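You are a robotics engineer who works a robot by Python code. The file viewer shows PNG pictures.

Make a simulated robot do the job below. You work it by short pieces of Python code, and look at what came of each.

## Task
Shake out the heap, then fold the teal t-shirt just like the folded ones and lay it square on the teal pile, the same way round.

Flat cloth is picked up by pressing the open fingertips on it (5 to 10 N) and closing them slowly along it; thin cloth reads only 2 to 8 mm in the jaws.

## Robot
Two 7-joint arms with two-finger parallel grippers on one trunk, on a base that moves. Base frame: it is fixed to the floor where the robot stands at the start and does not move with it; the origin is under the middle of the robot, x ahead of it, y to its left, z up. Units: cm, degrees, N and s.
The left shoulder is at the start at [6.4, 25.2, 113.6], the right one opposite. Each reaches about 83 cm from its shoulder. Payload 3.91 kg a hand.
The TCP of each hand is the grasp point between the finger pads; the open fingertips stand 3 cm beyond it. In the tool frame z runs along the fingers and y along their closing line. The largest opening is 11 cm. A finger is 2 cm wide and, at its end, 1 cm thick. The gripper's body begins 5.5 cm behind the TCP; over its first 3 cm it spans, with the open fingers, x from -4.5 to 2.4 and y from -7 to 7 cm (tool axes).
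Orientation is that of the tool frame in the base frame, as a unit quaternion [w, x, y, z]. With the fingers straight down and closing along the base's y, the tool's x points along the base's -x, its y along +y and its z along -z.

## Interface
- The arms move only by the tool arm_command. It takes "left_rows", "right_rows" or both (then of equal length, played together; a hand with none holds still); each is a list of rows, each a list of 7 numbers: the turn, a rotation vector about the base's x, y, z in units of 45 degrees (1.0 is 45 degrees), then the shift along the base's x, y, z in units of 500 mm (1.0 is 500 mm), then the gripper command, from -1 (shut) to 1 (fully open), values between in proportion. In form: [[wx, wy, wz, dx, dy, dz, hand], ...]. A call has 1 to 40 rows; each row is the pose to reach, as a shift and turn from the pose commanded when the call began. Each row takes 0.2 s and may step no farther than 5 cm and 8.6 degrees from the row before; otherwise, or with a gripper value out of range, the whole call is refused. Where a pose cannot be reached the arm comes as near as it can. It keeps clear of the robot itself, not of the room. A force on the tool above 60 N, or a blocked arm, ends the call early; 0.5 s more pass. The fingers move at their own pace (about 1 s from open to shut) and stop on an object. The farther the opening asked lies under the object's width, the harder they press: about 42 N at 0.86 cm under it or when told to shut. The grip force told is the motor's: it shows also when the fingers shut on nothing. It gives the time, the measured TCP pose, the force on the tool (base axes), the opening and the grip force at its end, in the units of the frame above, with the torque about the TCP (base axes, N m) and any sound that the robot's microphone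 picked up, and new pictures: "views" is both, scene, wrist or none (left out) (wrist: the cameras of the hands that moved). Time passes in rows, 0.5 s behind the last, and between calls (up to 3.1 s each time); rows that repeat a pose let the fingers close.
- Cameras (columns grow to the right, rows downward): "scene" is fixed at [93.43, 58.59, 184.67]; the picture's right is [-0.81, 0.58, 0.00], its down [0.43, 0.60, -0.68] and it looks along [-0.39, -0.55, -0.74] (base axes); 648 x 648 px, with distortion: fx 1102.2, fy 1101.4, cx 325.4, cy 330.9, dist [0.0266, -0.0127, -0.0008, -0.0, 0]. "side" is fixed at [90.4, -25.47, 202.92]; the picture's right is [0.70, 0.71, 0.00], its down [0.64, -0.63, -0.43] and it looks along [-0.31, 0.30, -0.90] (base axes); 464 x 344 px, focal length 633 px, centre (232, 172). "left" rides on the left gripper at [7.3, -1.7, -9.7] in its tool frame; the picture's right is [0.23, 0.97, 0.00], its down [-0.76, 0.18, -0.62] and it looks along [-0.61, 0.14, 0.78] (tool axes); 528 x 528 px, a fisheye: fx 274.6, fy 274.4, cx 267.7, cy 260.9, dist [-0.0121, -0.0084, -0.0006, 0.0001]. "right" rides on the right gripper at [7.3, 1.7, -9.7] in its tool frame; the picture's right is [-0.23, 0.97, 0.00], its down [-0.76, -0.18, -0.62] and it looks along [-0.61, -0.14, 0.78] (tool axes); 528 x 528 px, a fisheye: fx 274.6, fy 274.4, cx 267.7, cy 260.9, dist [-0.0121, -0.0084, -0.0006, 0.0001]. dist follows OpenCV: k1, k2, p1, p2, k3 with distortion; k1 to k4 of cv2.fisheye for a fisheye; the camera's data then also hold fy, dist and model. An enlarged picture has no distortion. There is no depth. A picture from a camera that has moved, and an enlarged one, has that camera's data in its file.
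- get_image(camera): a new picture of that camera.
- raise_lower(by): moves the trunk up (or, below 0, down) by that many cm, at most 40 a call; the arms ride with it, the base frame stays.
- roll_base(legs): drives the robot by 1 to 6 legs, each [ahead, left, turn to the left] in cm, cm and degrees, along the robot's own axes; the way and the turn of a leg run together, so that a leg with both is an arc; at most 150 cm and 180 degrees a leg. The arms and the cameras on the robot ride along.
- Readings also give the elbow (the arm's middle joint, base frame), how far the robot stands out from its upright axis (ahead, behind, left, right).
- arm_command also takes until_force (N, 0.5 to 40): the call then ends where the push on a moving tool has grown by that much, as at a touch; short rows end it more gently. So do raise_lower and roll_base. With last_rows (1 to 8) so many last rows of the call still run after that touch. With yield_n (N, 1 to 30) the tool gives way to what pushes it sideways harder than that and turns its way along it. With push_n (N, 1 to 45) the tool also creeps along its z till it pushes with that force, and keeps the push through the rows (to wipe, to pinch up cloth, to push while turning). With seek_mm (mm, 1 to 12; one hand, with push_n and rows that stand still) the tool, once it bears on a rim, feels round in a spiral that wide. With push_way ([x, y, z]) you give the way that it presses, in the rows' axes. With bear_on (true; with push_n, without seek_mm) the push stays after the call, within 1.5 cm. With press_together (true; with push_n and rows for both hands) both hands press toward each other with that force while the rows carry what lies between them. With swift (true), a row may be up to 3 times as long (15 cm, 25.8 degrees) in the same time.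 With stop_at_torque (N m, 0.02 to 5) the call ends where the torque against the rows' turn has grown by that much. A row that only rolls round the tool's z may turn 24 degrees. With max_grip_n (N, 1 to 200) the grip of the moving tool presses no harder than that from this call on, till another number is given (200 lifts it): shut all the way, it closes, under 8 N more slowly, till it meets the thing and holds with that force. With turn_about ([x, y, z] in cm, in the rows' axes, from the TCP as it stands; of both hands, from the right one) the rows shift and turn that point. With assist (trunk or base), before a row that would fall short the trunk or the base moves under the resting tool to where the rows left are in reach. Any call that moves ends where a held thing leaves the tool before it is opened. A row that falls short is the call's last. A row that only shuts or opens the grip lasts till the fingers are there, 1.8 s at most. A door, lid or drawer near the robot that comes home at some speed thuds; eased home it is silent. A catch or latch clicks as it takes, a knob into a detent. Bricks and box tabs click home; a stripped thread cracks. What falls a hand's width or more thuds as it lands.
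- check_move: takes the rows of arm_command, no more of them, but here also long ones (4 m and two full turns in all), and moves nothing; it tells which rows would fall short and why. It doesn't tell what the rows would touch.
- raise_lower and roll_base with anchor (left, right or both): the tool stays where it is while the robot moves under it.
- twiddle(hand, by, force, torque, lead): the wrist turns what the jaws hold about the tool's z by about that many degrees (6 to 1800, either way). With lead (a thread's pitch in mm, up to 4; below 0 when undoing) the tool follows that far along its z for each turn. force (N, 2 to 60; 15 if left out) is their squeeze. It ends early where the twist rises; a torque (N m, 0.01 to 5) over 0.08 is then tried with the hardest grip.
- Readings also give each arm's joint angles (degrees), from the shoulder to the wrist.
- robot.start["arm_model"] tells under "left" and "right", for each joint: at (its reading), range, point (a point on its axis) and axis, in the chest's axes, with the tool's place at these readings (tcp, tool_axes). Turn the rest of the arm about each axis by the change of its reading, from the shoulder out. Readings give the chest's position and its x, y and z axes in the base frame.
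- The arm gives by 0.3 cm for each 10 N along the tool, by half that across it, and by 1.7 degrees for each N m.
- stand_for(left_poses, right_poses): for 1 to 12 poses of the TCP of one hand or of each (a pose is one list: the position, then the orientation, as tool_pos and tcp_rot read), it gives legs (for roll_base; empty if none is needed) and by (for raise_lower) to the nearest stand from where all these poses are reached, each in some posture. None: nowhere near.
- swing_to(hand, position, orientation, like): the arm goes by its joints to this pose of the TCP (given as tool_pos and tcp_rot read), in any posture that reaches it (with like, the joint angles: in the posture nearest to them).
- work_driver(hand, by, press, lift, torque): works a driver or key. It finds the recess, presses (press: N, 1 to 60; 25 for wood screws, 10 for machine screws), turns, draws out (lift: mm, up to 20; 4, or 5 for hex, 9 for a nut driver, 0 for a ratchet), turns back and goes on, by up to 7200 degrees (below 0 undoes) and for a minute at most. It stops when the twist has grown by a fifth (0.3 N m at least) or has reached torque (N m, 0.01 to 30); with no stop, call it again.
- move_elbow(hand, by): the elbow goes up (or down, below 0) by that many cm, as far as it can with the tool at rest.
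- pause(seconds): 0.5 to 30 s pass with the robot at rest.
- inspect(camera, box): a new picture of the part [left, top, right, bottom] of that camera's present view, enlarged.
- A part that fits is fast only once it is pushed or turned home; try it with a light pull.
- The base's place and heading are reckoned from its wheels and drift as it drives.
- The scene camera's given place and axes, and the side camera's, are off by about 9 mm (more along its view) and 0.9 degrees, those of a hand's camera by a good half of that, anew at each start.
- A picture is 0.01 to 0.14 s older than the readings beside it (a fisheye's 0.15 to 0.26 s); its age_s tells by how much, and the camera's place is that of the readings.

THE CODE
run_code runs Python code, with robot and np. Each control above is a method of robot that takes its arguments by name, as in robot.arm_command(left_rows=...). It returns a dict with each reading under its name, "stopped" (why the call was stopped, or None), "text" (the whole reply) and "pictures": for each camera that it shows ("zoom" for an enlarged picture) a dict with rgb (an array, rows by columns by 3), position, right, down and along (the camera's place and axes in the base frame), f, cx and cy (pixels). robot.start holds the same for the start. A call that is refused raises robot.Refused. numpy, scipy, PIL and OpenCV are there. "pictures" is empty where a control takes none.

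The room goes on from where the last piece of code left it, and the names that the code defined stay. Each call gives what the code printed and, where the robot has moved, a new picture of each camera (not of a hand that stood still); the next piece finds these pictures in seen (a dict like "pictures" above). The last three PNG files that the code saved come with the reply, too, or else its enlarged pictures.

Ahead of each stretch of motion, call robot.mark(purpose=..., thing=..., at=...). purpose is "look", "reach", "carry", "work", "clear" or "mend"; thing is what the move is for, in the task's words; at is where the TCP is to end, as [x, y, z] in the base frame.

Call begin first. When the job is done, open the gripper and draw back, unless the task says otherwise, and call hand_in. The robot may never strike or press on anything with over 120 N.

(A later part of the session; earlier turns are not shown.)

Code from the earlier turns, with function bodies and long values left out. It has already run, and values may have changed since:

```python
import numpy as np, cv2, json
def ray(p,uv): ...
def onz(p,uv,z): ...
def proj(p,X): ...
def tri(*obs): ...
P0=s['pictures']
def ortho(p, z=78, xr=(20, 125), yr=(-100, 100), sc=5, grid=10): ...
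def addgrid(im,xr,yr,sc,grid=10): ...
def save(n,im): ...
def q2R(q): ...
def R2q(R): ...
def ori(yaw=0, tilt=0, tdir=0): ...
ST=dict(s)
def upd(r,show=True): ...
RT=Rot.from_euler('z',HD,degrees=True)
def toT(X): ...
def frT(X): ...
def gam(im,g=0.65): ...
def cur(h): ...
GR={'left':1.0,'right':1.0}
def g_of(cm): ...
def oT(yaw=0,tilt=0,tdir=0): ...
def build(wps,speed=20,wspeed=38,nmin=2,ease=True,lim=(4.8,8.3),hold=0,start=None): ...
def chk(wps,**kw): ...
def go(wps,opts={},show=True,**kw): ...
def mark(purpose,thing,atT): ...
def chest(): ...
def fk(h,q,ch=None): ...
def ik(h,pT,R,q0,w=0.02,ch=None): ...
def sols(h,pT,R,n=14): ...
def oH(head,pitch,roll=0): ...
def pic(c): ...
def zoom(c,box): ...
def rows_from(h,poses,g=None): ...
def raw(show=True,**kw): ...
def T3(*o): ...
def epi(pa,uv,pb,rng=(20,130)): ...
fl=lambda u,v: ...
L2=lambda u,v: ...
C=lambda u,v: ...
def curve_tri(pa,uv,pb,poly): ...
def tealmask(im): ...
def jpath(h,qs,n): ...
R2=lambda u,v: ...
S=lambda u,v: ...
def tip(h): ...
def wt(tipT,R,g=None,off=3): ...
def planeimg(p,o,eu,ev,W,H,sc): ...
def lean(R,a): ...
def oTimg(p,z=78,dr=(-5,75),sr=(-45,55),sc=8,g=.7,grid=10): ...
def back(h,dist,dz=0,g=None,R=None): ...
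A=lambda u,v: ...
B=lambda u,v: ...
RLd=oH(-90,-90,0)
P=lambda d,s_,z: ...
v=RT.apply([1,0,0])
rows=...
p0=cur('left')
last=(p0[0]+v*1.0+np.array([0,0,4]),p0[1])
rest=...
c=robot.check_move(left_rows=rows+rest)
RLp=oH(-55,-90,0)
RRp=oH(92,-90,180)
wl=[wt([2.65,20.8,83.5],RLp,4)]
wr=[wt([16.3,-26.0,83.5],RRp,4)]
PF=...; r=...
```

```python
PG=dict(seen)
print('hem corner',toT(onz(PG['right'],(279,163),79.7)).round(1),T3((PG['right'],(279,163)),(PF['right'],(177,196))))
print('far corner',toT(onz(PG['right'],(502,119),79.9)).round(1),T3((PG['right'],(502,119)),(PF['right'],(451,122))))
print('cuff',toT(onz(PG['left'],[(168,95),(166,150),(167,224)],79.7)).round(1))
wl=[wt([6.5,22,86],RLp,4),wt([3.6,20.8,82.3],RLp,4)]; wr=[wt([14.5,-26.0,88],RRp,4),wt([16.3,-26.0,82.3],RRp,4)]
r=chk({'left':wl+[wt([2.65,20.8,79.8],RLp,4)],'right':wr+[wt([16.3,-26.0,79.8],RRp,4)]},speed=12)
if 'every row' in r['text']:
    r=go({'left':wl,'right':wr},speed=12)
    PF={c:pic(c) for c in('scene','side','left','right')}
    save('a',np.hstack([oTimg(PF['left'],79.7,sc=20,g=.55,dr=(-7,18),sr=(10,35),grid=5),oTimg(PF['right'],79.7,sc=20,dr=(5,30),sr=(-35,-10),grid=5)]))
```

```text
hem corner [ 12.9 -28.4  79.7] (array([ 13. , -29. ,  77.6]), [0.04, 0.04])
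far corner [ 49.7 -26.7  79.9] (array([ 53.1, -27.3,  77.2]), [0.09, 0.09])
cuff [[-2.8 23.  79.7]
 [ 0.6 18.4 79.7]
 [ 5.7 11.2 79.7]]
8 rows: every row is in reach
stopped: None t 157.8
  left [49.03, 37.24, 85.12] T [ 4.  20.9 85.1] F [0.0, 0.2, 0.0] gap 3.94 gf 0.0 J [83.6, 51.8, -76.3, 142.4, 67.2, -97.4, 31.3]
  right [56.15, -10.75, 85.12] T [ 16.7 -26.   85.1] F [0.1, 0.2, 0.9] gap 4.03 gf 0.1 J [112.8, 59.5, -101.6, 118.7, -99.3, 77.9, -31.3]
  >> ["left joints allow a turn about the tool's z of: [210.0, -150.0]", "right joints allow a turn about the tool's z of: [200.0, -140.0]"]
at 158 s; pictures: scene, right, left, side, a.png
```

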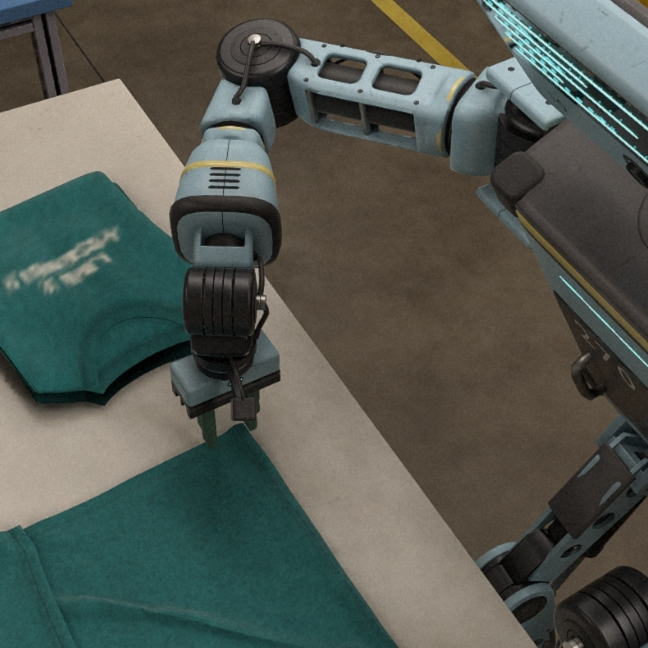

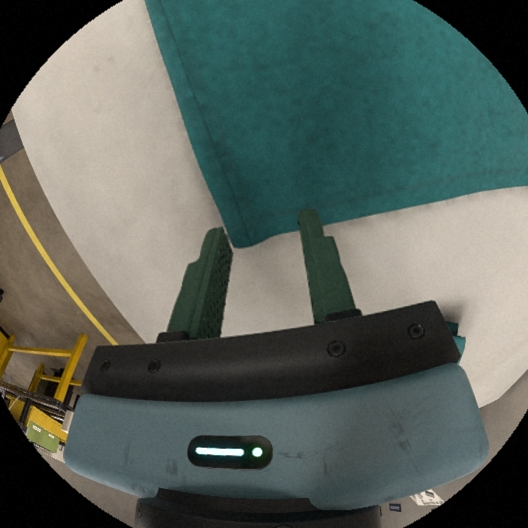

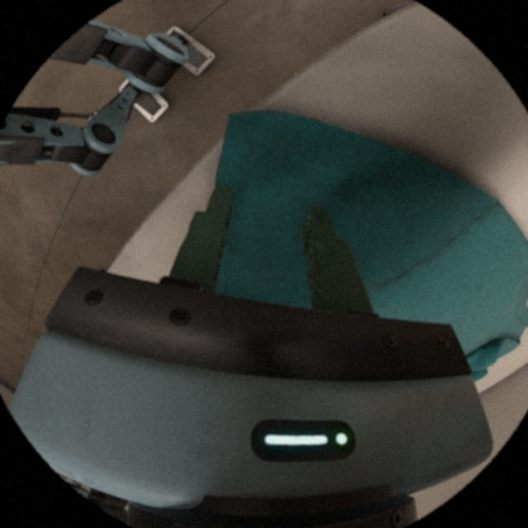

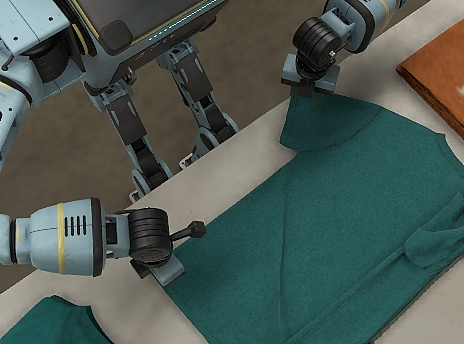

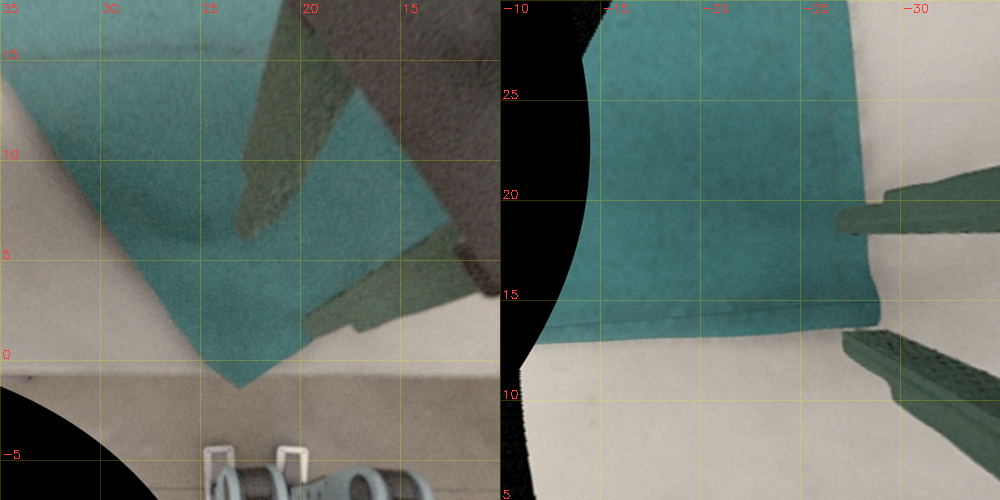

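```python
mark('work','near side of the teal t-shirt',[3.6,21.1,82.7])
r=go({'left':[wt([3.6,21.1,80.2],RLp,4)],'right':[wt([16.4,-26.3,80.2],RRp,4)]},speed=5,nmin=3)
z=lambda w:[0,0,0,0,0,0,g_of(w)]
rows=[z(4)]*6+[z(3.2),z(2.4),z(1.6),z(0),z(0)]
r=raw(left_rows=rows,right_rows=rows,push_n=7); print(tip('left'),tip('right'))
save('a',np.hstack([gam(zoom('left',[170,90,370,290])['rgb'],.5),gam(zoom('right',[160,110,360,310])['rgb'],.7)]))
```

```text
stopped: None t 158.8
  left [48.65, 37.44, 83.28] T [ 3.6 21.  83.3] F [0.2, 0.3, 0.4] gap 3.94 gf 0.0 J [81.3, 51.8, -78.2, 141.6, 63.6, -96.5, 31.3]
  right [55.81, -11.07, 83.22] T [ 16.4 -26.3  83.2] F [0.0, 0.1, 0.8] gap 4.03 gf 0.0 J [110.6, 59.6, -102.4, 118.2, -101.6, 76.0, -31.4]
  >> ["left joints allow a turn about the tool's z of: [210.0, -150.0]", "right joints allow a turn about the tool's z of: [200.0, -140.0]"]
stopped: None t 161.9
  left [48.63, 37.49, 82.94] T [ 3.6 21.1 82.9] F [0.3, 0.6, 6.9] gap 0.32 gf 41.0 J [80.8, 51.8, -78.5, 141.6, 62.3, -96.3, 31.2]
  right [55.92, -11.02, 82.81] T [ 16.5 -26.3  82.8] F [1.0, -0.3, 7.0] gap 0.38 gf 41.7 J [109.9, 59.6, -102.4, 118.0, -102.6, 75.2, -31.4]
[ 3.60800058 21.0755049  79.94009593] [ 16.51898104 -26.26876302  79.810078  ]
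at 162 s; pictures: scene, right, left, side, a.png
```

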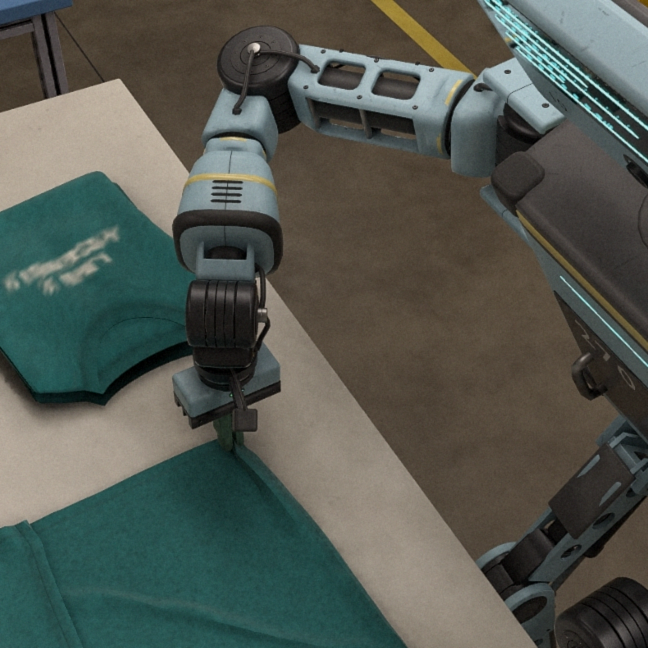

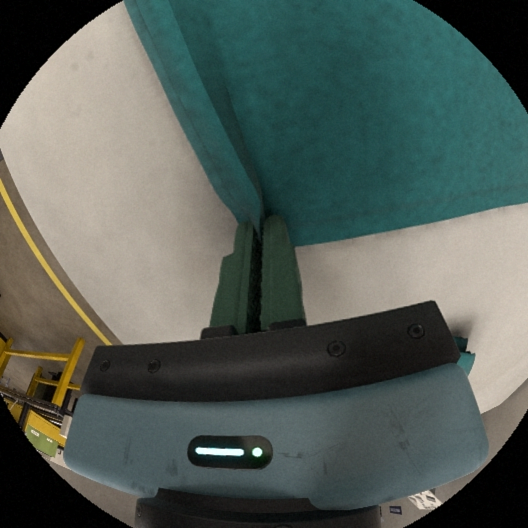

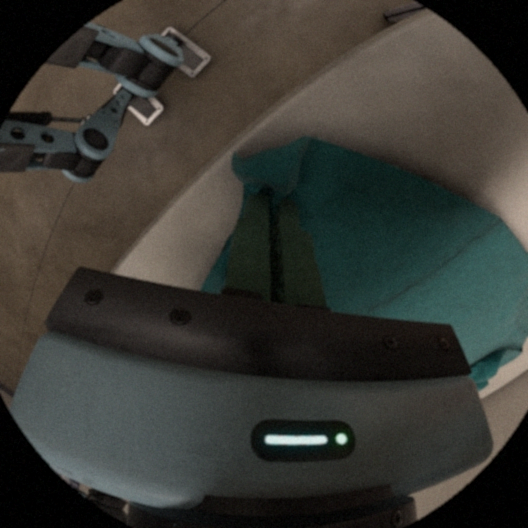

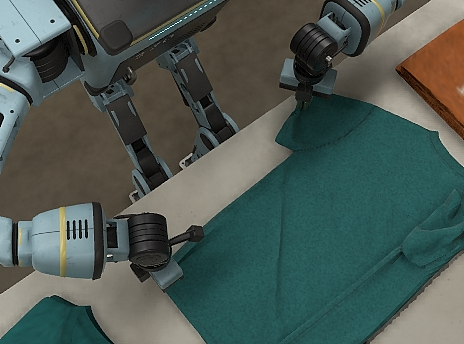

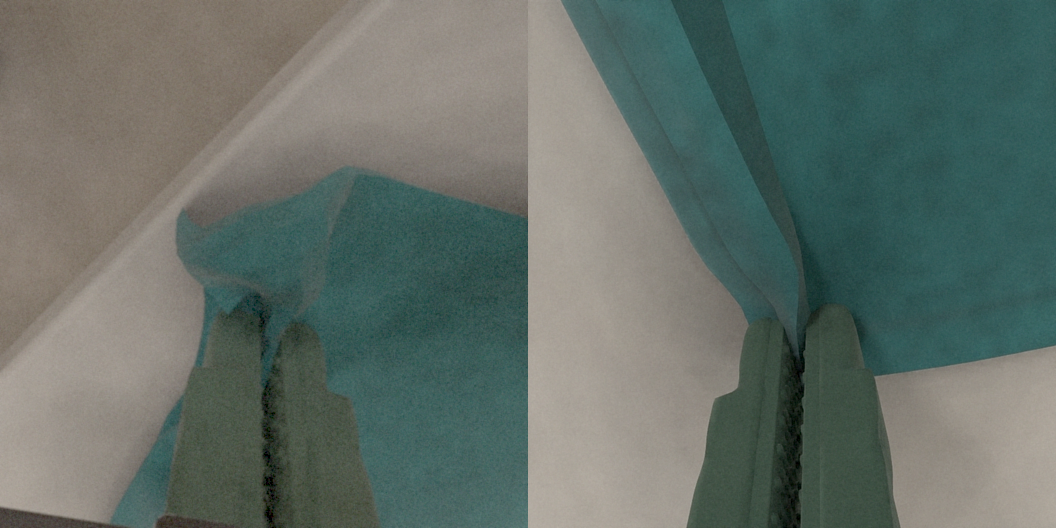

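```python
PH={c:pic(c) for c in('scene','side')}
a=oTimg(PF['side'],79.7,sc=10,dr=(-5,58),sr=(-35,50),grid=5); b=oTimg(PH['side'],79.7,sc=10,dr=(-5,58),sr=(-35,50),grid=5)
save('a',np.vstack([a,b]))
save('b',np.hstack([oTimg(PF['scene'],79.7,sc=12,dr=(10,52),sr=(-35,0),grid=5),oTimg(PH['scene'],79.7,sc=12,dr=(10,52),sr=(-35,0),grid=5)]))
```

```text
at 162 s; pictures: a.png, b.png
```

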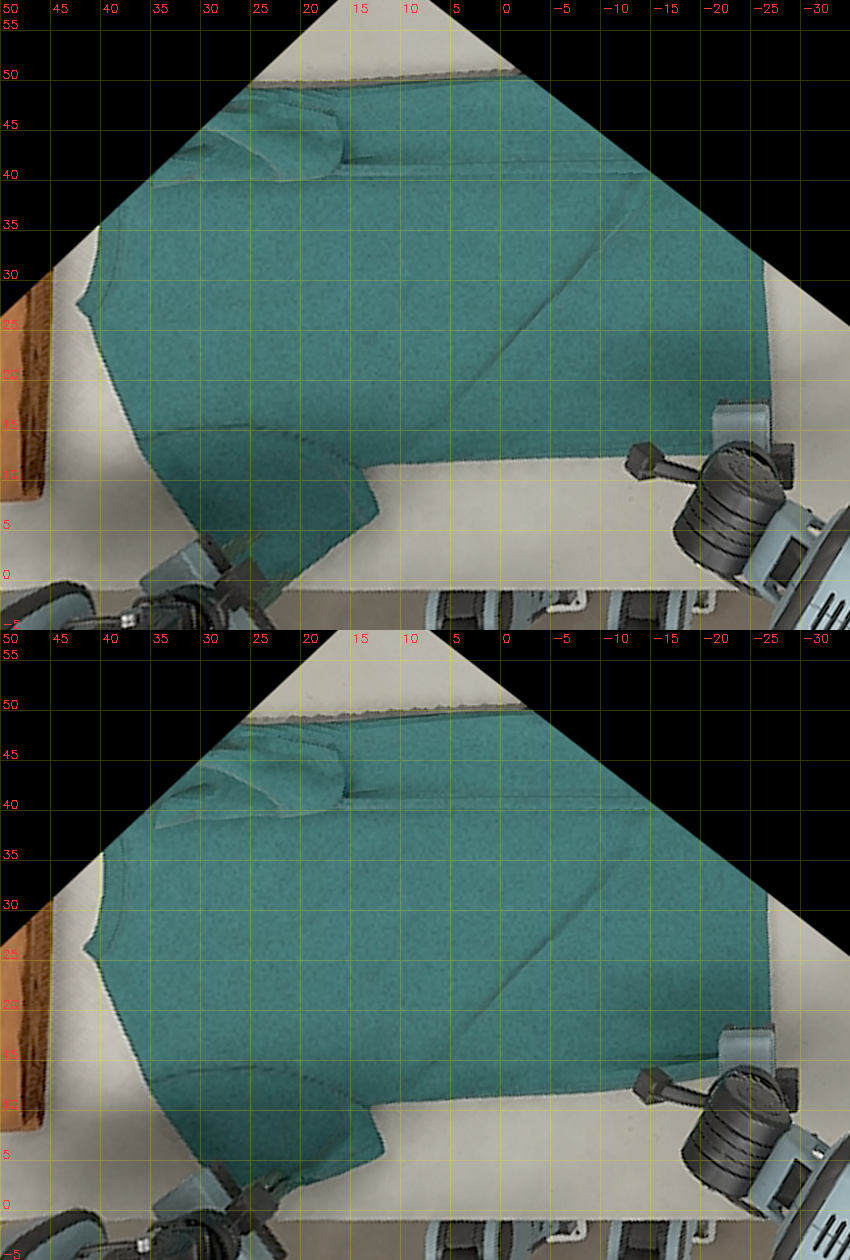

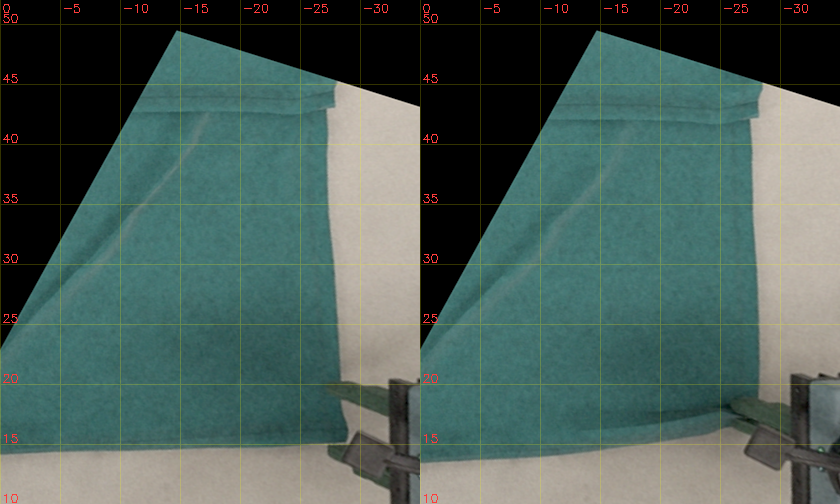

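```python
mark('work','fold the near side of the teal t-shirt',[37,22.4,85])
wl=[wt([6,21.3,85],lean(oH(-60,-90,0),-4),0),wt([10.5,21.5,91],lean(oH(-72,-90,0),-8),0)]
wr=[wt([16.6,-26.3,82],RRp,0),wt([17.2,-26.2,83.3],lean(RRp,-4),0)]
r=chk({'left':wl,'right':wr},speed=10)
if 'every row' in r['text']:
    r=go({'left':wl,'right':wr},speed=10)
    r=upd(robot.roll_base(legs=[[10.5,0,0]])); print(toT(ST['robot x, y, heading'][:2]+[0]),tip('left'),tip('right'))
```

```text
7 rows: every row is in reach
stopped: None t 163.8
  left [55.88, 37.12, 93.75] T [10.8 21.5 93.8] F [-0.1, 0.5, 0.0] gap 0.32 gf 41.2 J [99.6, 48.5, -71.6, 126.9, 91.9, -102.9, 5.3]
  right [56.7, -11.06, 86.05] T [ 17.3 -26.2  86. ] F [0.0, 0.1, 0.6] gap 0.38 gf 41.8 J [112.7, 58.1, -99.8, 114.8, -94.1, 80.9, -34.9]
  >> ["left joints allow a turn about the tool's z of: [170.0, -160.0]", "right joints allow a turn about the tool's z of: [200.0, -130.0]"]
stopped: None t 165.4
  left [66.42, 35.87, 93.7] T [21.5 21.5 93.7] F [0.1, 0.4, -0.3] gap 0.32 gf 40.8 J [99.5, 48.6, -71.6, 126.8, 92.0, -102.9, 5.4]
  right [67.18, -12.32, 85.97] T [ 27.8 -26.3  86. ] F [-0.1, 0.0, 0.9] gap 0.38 gf 41.6 J [112.7, 58.1, -99.8, 114.8, -94.2, 80.9, -34.9]
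[-16.04432434   1.84066742   0.        ] [21.01763256 21.52354848 90.73216514] [ 27.61115197 -26.24334493  82.97822062]
at 166 s; pictures: scene, right, left, side
```

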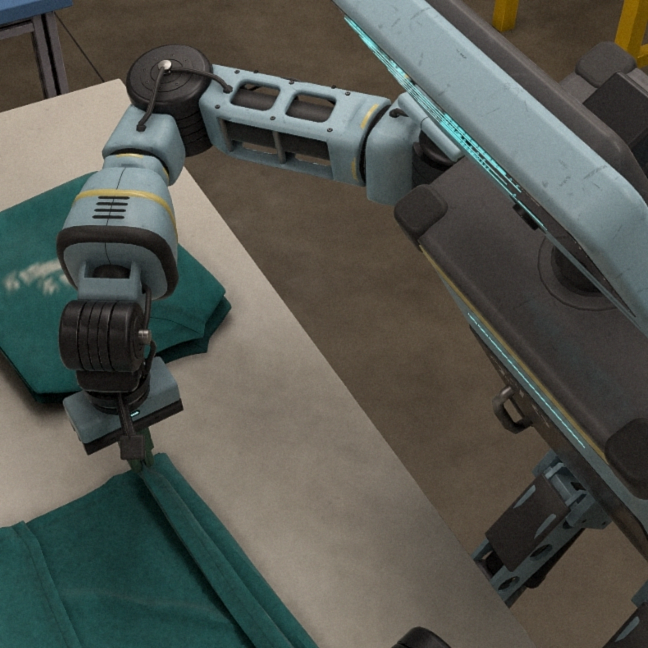

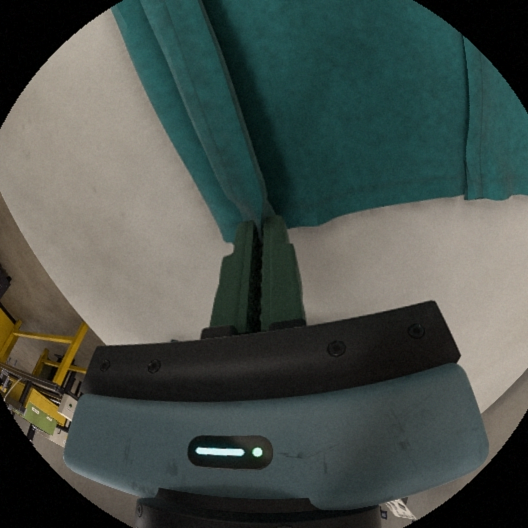

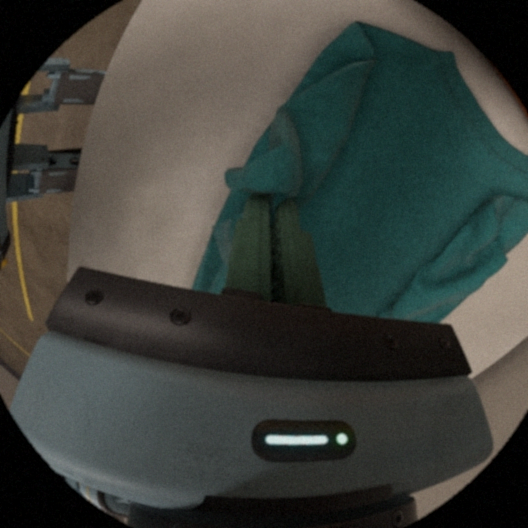

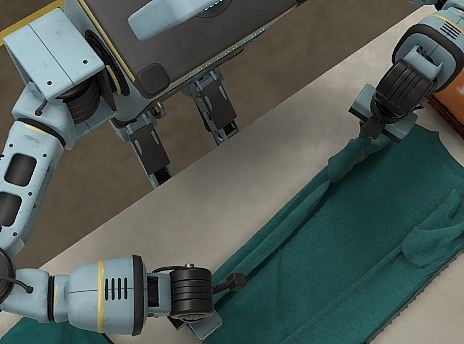

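```python
wl=[wt([29,22,89.5],lean(oH(-98,-90,0),-17),0),wt([34.5,22.3,85.5],lean(oH(-115,-90,0),-24),0),wt([36.9,22.4,81.8],lean(oH(-122,-90,0),-28),0)]
wr=[wt([27.7,-26.1,82.8],lean(RRp,-18),0),wt([27.8,-26,82.2],lean(RRp,-30),0),wt([28,-25.9,81.4],lean(RRp,-38),0)]
r=chk({'left':wl,'right':wr},speed=10)
if 'every row' in r['text']:
    r=go({'left':wl,'right':wr},speed=10)
    PH={c:pic(c) for c in('scene','side','left','right')}
    save('a',oTimg(PH['side'],79.9,sc=11,dr=(10,58),sr=(-35,50),grid=5))
    save('b',np.hstack([oTimg(PH['scene'],79.9,sc=12,dr=(15,55),sr=(-35,0),grid=5),oTimg(PH['right'],79.9,sc=12,dr=(15,55),sr=(-35,0),grid=5)]))
```

```text
11 rows: every row is in reach
stopped: None t 168.8
  left [83.15, 34.79, 84.48] T [38.2 22.4 84.5] F [-0.4, 1.0, -0.9] gap 0.32 gf 41.0 J [101.4, 24.5, -82.7, 61.3, 94.0, -106.4, -84.1]
  right [69.17, -12.23, 83.77] T [ 29.8 -25.9  83.8] F [0.4, -0.6, 1.2] gap 0.38 gf 41.9 J [107.5, 40.4, -100.7, 79.8, -70.2, 101.7, -52.4]
  >> ["left joints allow a turn about the tool's z of: [80.0, -260.0]", "right joints allow a turn about the tool's z of: [240.0, -120.0]"]
at 169 s; pictures: scene, right, left, side, a.png, b.png
```

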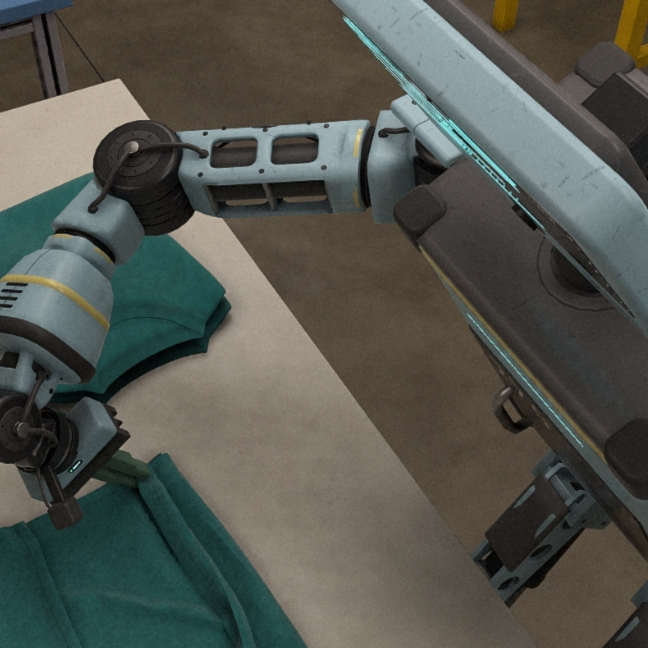

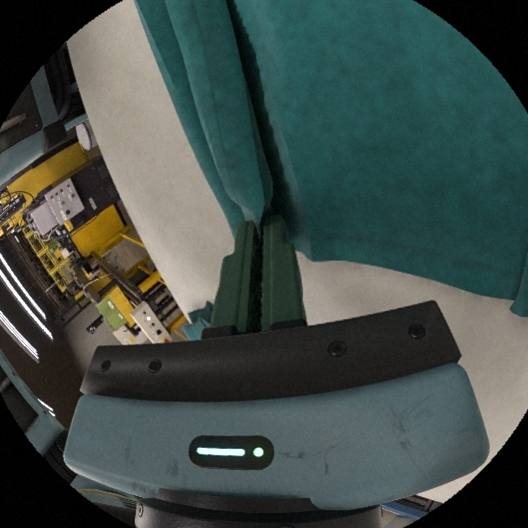

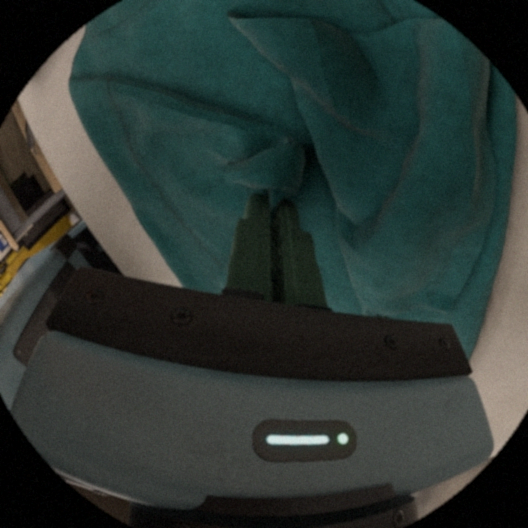

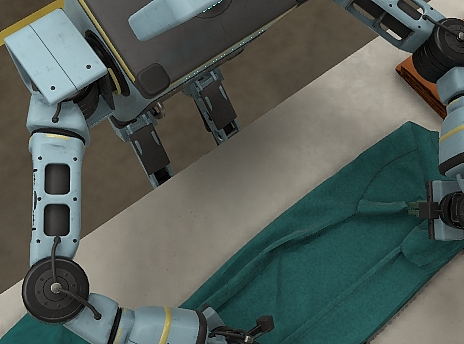

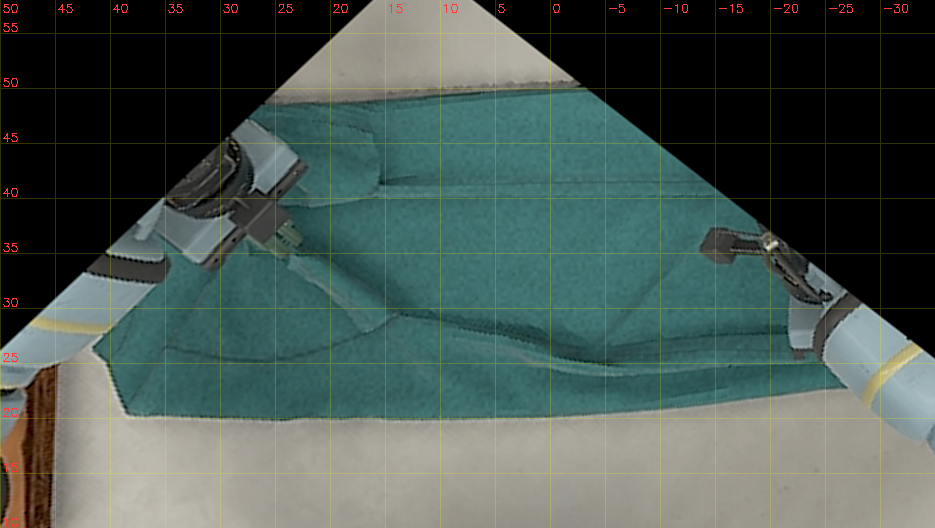

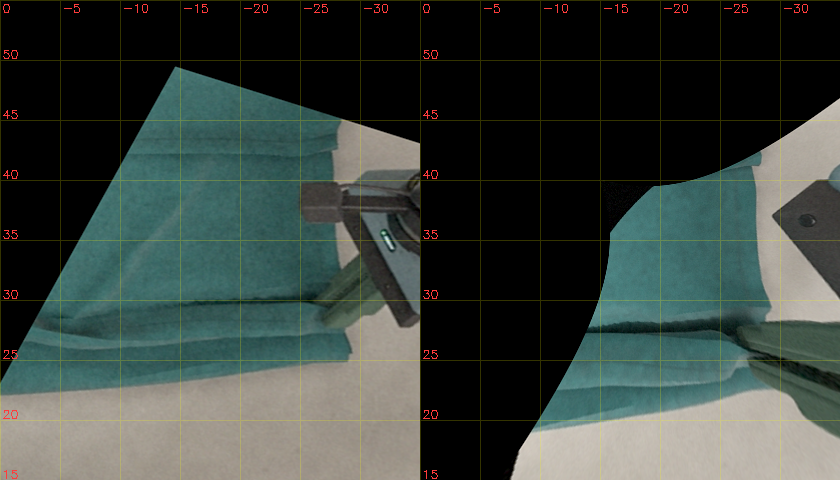

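```python
mark('clear','near side of the teal t-shirt',[38,-26,95])
RLe=oH(-122,-90,0)
L=[([37,22.3,82.4],-28,1.5),([37.2,22.2,82.8],-28,2.6),([38.3,21.3,82.9],-26,2.6),([39.8,20,83.1],-22,2.6),([41.2,18.8,83.6],-18,2.6),([42,18,85.5],-14,2.6),([42,18.5,89],-10,3),([41,20,93],-6,3.5),([40,21.5,96],-3,4),([39.5,22,97],-2,4)]
Rr=[([28.1,-25.9,81.9],-38,1.5),([28.4,-25.9,82.1],-37,2.6),([29.8,-25.9,81.8],-33,2.6),([31.8,-25.9,81.5],-28,2.6),([34,-25.9,81.5],-23,2.6),([36,-25.9,82.5],-18,2.6),([37,-25.9,86],-13,3),([37,-25.9,90],-8,3.5),([36.5,-25.9,93.5],-4,4),([36,-25.9,95],-2,4)]
def mk(h,spec,R0):
    rows=rows_from(h,[wt(p,lean(R0,a))[:2] for p,a,g in spec])
    for rr,(p,a,g) in zip(rows,spec): rr[6]=g_of(g)
    return rows
lr=mk('left',L,RLe); rr_=mk('right',Rr,RRp)
lr.insert(2,lr[1]); rr_.insert(2,rr_[1])
c=robot.check_move(left_rows=lr,right_rows=rr_); print(c['text'])
if 'every row' in c['text']:
    r=raw(left_rows=lr,right_rows=rr_)
    PH={c:pic(c) for c in('scene','side','left','right')}
    save('a',oTimg(PH['side'],79.9,sc=11,dr=(10,58),sr=(-35,50),grid=5))
    save('b',np.hstack([oTimg(PH['left'],79.9,sc=12,dr=(15,55),sr=(10,48),grid=5,g=.55),oTimg(PH['right'],79.9,sc=12,dr=(15,55),sr=(-35,5),grid=5)]))
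```

```text
every row is in reach
stopped: None t 171.6
  left [84.57, 34.24, 100.0] T [ 39.7  22.  100. ] F [0.0, 0.1, 0.0] gap 4.0 gf 0.0 J [115.5, 35.5, -78.2, 87.8, 89.6, -102.0, -69.8]
  right [75.47, -12.91, 98.02] T [ 36.1 -25.9  98. ] F [0.0, 0.0, 0.8] gap 3.97 gf 0.1 J [124.3, 49.8, -93.9, 98.4, -83.8, 92.4, -43.4]
at 172 s; pictures: scene, right, left, side, a.png, b.png
```

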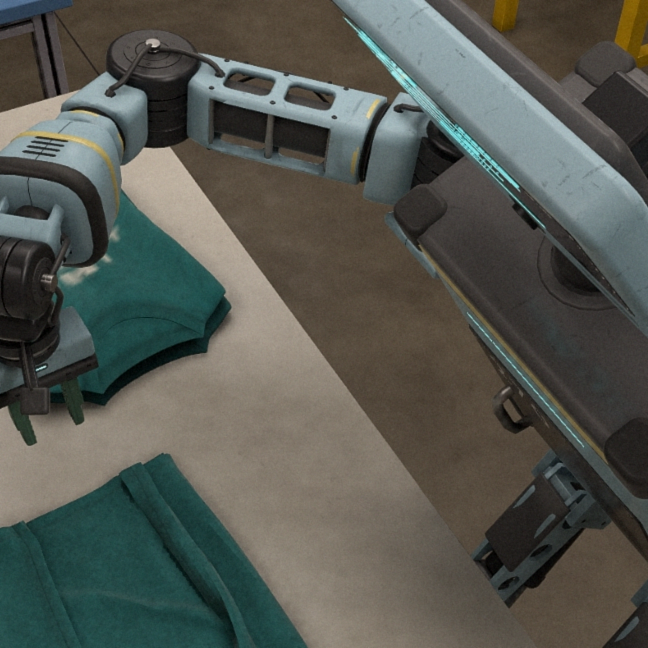

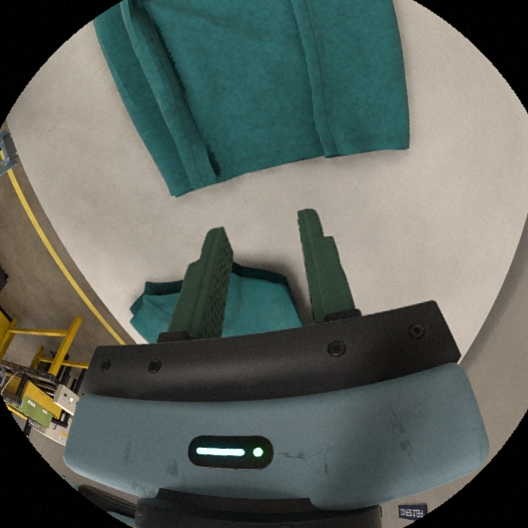

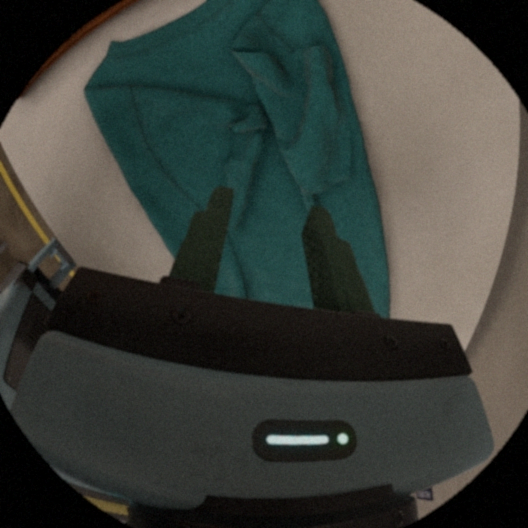

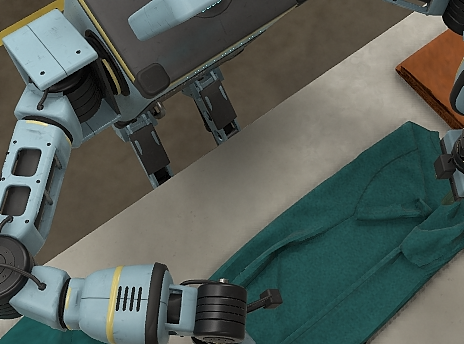

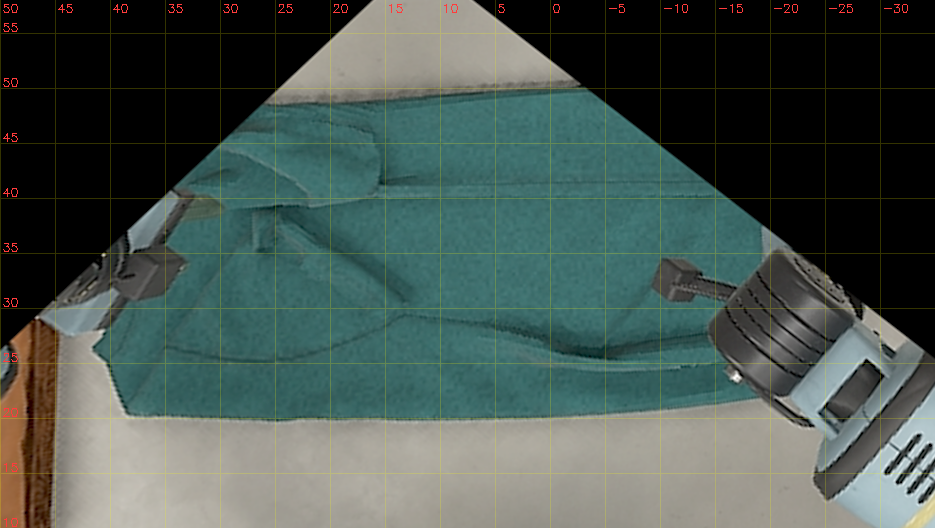

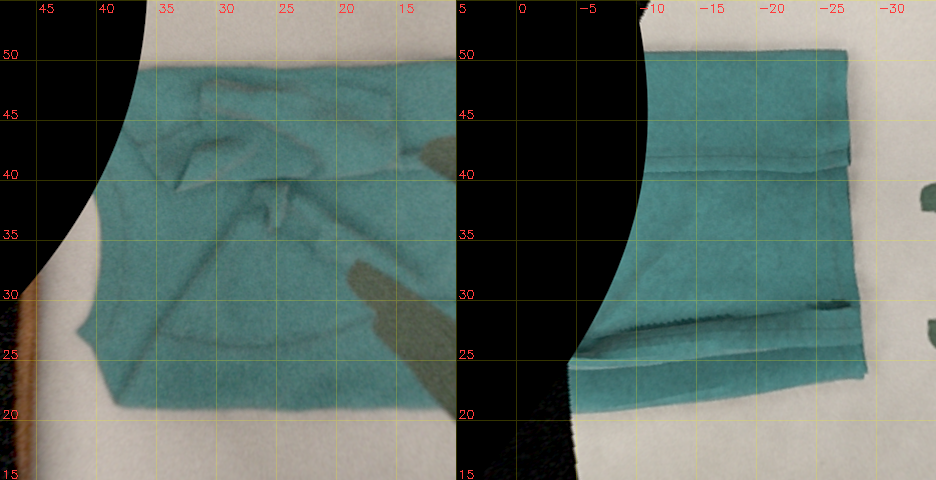

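```python
Zr=zoom('right',[125,95,255,215]); Zc=zoom('scene',[105,440,225,560]); Zc2=zoom('scene',[100,440,320,648])
save('a',cv2.resize(gam(Zr['rgb'],.7),None,fx=1.4,fy=1.4)); save('b',gam(Zc['rgb'],.55)); save('c',gam(Zc2['rgb'],.55))
```

```text
at 172 s; pictures: a.png, b.png, c.png
```

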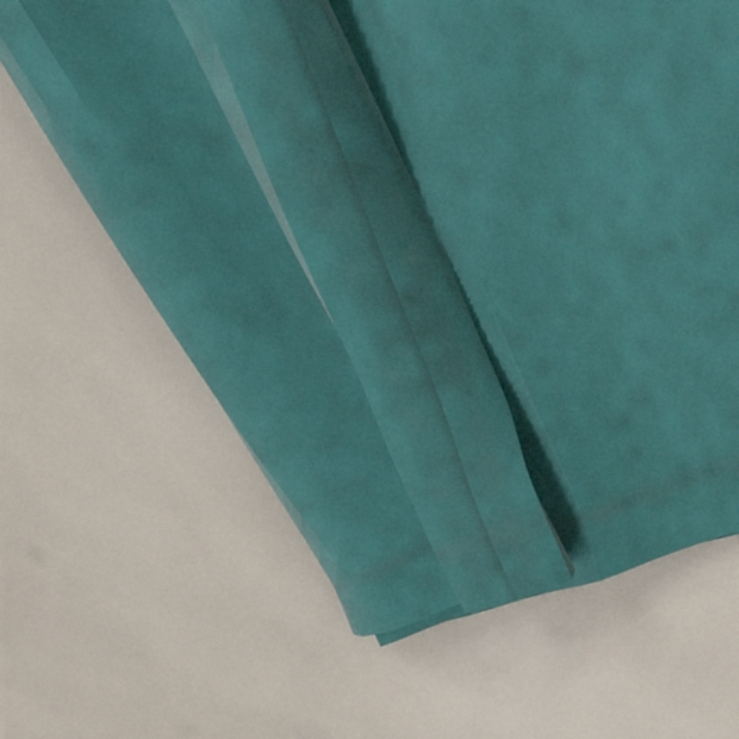

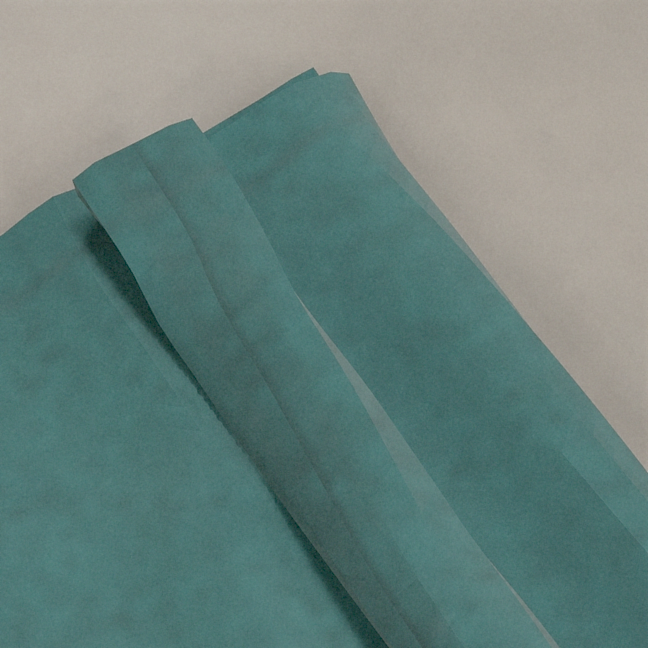

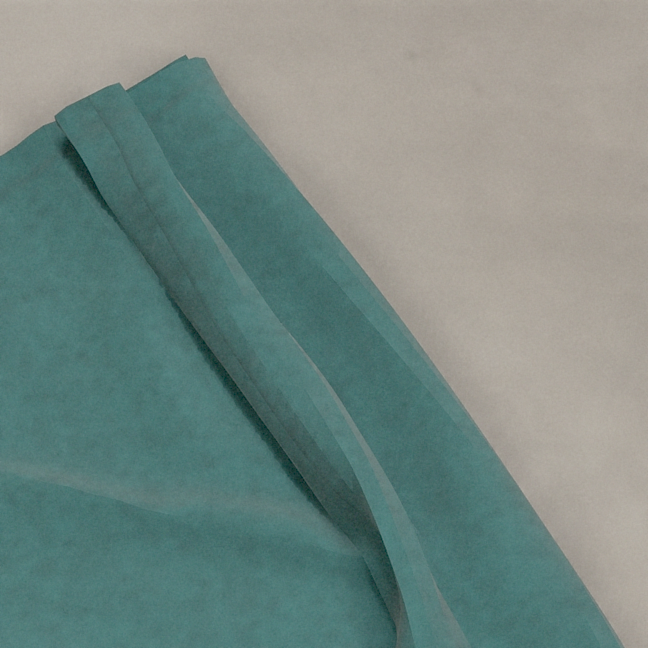

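```python
Zr2=zoom('right',[85,0,255,215]); save('a',cv2.resize(gam(Zr2['rgb'],.7),None,fx=1.5,fy=1.5))
print('lip corner',T3((Zr,(463/1.4,613/1.4)),(Zc,(192,119))))
print('crease end',T3((Zr,(573/1.4,573/1.4)),(Zc,(75,182))))
print('fold corner',T3((Zr,(380/1.4,646/1.4)),(Zc,(314,68))))
edgeC=[(121,83),(150,130),(185,190),(225,245),(265,305),(310,370),(350,440),(385,500),(420,570),(468,648)]
for uv in((400,470),(345,345),(300,260),(250,160),(200,55),(170,0)):
    print(uv,curve_tri(Zr,(uv[0]/1.4,uv[1]/1.4),Zc2,edgeC))
Zs=zoom('side',[190,200,370,330]); save('b',cv2.resize(gam(Zs['rgb'],.7),None,fx=1.8,fy=1.8))
```

```text
lip corner (array([ 28.2, -27.5,  82.9]), [0.56, 0.56])
crease end (array([ 30.8, -27.2,  82.6]), [0.53, 0.53])
fold corner (array([ 25.2, -28.4,  81.7]), [0.49, 0.49])
(400, 470) (array([ 29.2, -23.6,  87. ]), [0.0, 0.0])
(345, 345) (array([ 29.1, -21.6,  86.9]), [0.0, 0.0])
(300, 260) (array([ 29.2, -20.2,  87.5]), [0.0, 0.0])
(250, 160) (array([ 29.2, -18.9,  87.8]), [0.01, 0.01])
(200, 55) (array([ 29.2, -17.6,  88.1]), [0.0, 0.0])
(170, 0) (array([ 29.2, -17. ,  88.3]), [0.01, 0.01])
at 172 s; pictures: a.png, b.png
```

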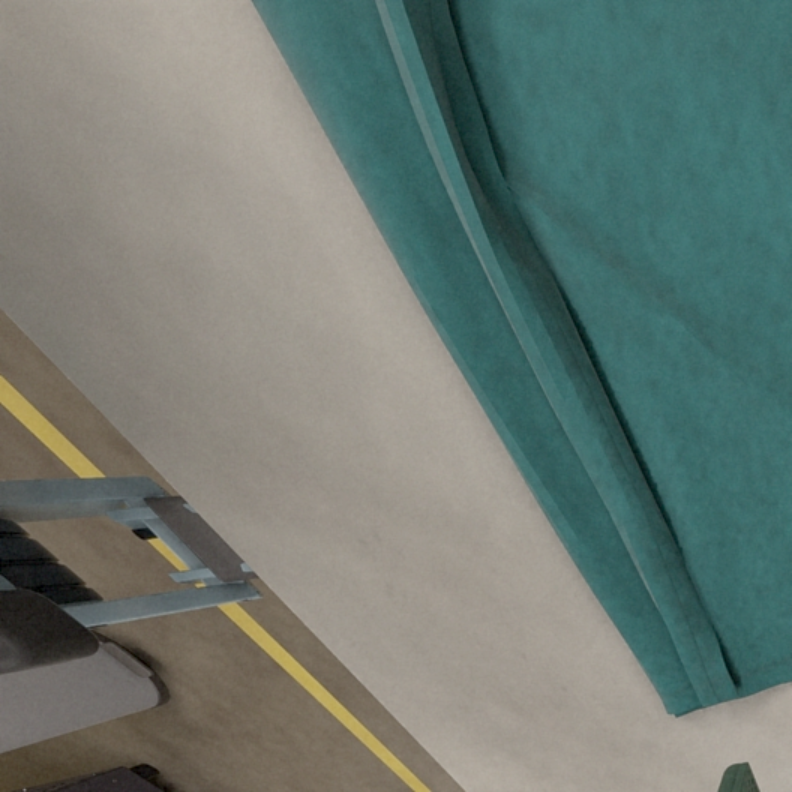

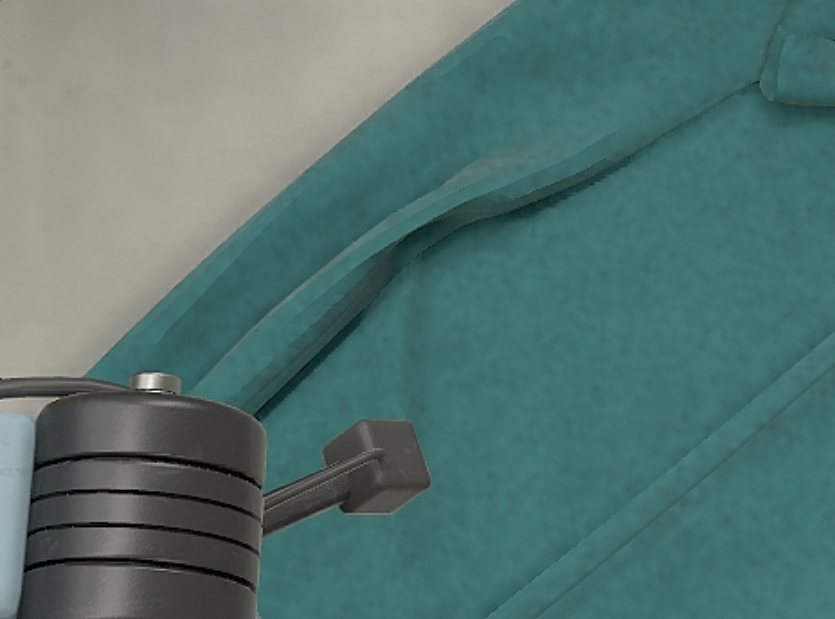

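```python
Rv=oH(92,-90,180)
w1=[wt([27,-14,89],Rv,1.5),wt([23.2,-8.5,84.5],Rv,0.3),wt([23.2,-8.5,81.9],Rv,0.3)]
w2=[wt([27,-9,81.7],Rv,0.3),wt([29.8,-11.5,81.1],Rv,0.3),wt([30.6,-18,81.0],Rv,0.3),wt([31.2,-24,81.0],Rv,0.3),wt([31.8,-28.5,81.3],Rv,0.3),wt([33,-30,86],Rv,1.5),wt([36,-30,92],Rv,3.5)]
r=chk({'right':w1+w2},speed=12)
if 'every row' in r['text']:
    mark('mend','near flap of the teal t-shirt',[31.8,-28.5,84.3])
    r=go({'right':w1},speed=15)
    r=go({'right':w2},speed=8)
    PH={c:pic(c) for c in('scene','side','right')}
    save('b',np.hstack([oTimg(PH['scene'],79.9,sc=12,dr=(15,55),sr=(-35,5),grid=5),oTimg(PH['right'],79.9,sc=12,dr=(15,55),sr=(-35,5),grid=5)]))
```

```text
27 rows: every row is in reach
stopped: None t 173.8
  left [84.56, 34.23, 99.99] T [ 39.7  22.  100. ] F [0.2, 0.2, -0.1] gap 4.0 gf 0.0 J [115.5, 35.4, -78.2, 87.7, 89.7, -102.0, -69.8]
  right [64.63, 5.88, 84.91] T [23.2 -8.5 84.9] F [-0.1, 0.0, 0.8] gap 0.48 gf 0.0 J [111.4, 32.1, -101.7, 120.1, -101.2, 79.8, -2.6]
  >> ["right joints allow a turn about the tool's z of: [180.0, -170.0]"]
stopped: None t 178.7
  left [84.56, 34.22, 99.97] T [ 39.7  22.  100. ] F [0.0, 0.4, 0.4] gap 4.0 gf 0.1 J [115.3, 35.4, -78.3, 87.7, 89.7, -101.9, -69.8]
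  right [74.88, -17.04, 95.04] T [ 36. -30.  95.] F [-0.2, 0.0, 0.8] gap 3.36 gf 0.0 J [122.8, 55.7, -97.1, 99.7, -87.0, 87.0, -48.2]
  >> ["right joints allow a turn about the tool's z of: [220.0, -120.0]"]
at 179 s; pictures: scene, right, side, b.png
```

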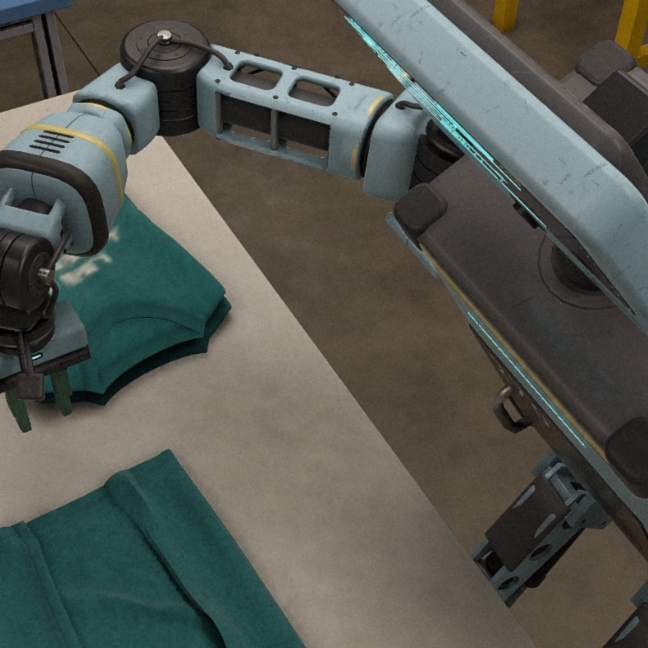

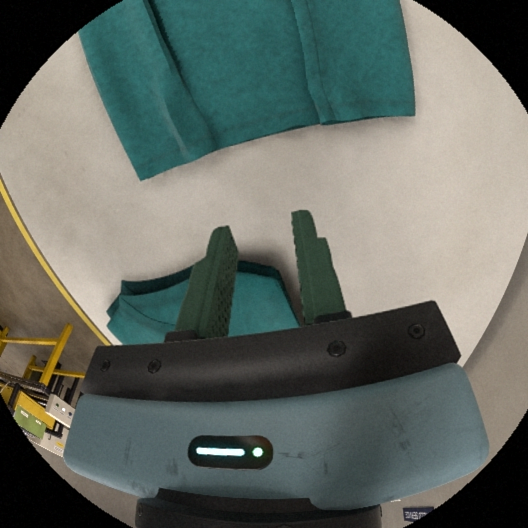

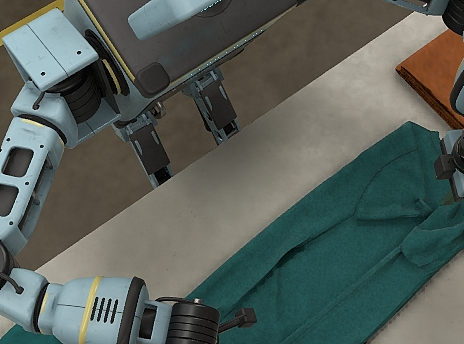

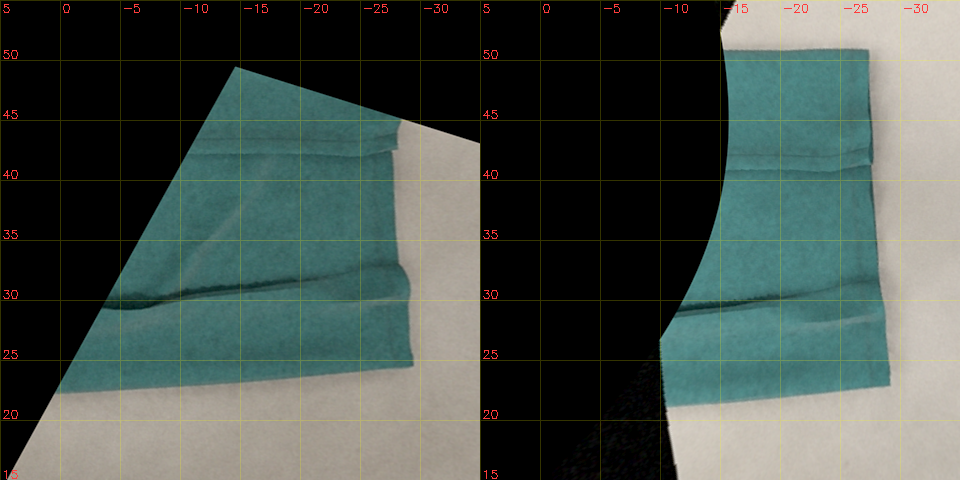

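```python
sc0=P0['scene']
pts=dict(neckN=(206,338),neckF=(102,393),shN=(226,292),shF=(38,393),foldN=(100,171),foldM=(0,210),neckN_lo=(208,352),neckF_lo=(105,405),shN_lo=(231,306),shF_lo=(40,404))
for z in(83,84,85):
    Q={k:toT(onz(sc0,v,z))[:2] for k,v in pts.items()}
    e=Q['neckF']-Q['neckN']; e/=np.linalg.norm(e); n=np.array([-e[1],e[0]])
    print(z,{k:v.round(1).tolist() for k,v in Q.items() if '_lo' not in k},'ang',np.degrees(np.arctan2(e[1],e[0])).round(1),'neck w',np.linalg.norm(Q['neckF']-Q['neckN']).round(1),'W',((Q['shF']-Q['shN'])@e).round(1),'L',((Q['neckN']-Q['foldN'])@n).round(1),((Q['neckN']-Q['foldM'])@n).round(1))
Zr=zoom('right',[95,240,315,345]); save('a',cv2.resize(gam(Zr['rgb'],.7),None,fx=1.5,fy=1.5))
save('b',cv2.resize(gam(PG['right']['rgb'],.7)[190:350,240:460],None,fx=4,fy=4,interpolation=cv2.INTER_CUBIC))
print(T3((PG['right'],(393,225)),(PF['right'],(0,0))) if 0 else '')
```

```text
83 {'neckN': [14.3, -40.6], 'neckF': [28.8, -38.5], 'shN': [8.6, -46.7], 'shF': [35.4, -42.2], 'foldN': [14.0, -77.5], 'foldM': [29.2, -76.2]} ang 8.2 neck w 14.7 W 27.2 L 36.5 37.4
84 {'neckN': [14.6, -39.7], 'neckF': [28.9, -37.7], 'shN': [9.0, -45.7], 'shF': [35.5, -41.3], 'foldN': [14.3, -76.3], 'foldM': [29.4, -75.0]} ang 8.2 neck w 14.5 W 26.9 L 36.2 37.0
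85 {'neckN': [14.9, -38.9], 'neckF': [29.1, -36.8], 'shN': [9.4, -44.8], 'shF': [35.6, -40.4], 'foldN': [14.7, -75.1], 'foldM': [29.6, -73.8]} ang 8.2 neck w 14.4 W 26.6 L 35.8 36.6
at 179 s; pictures: a.png, b.png
```

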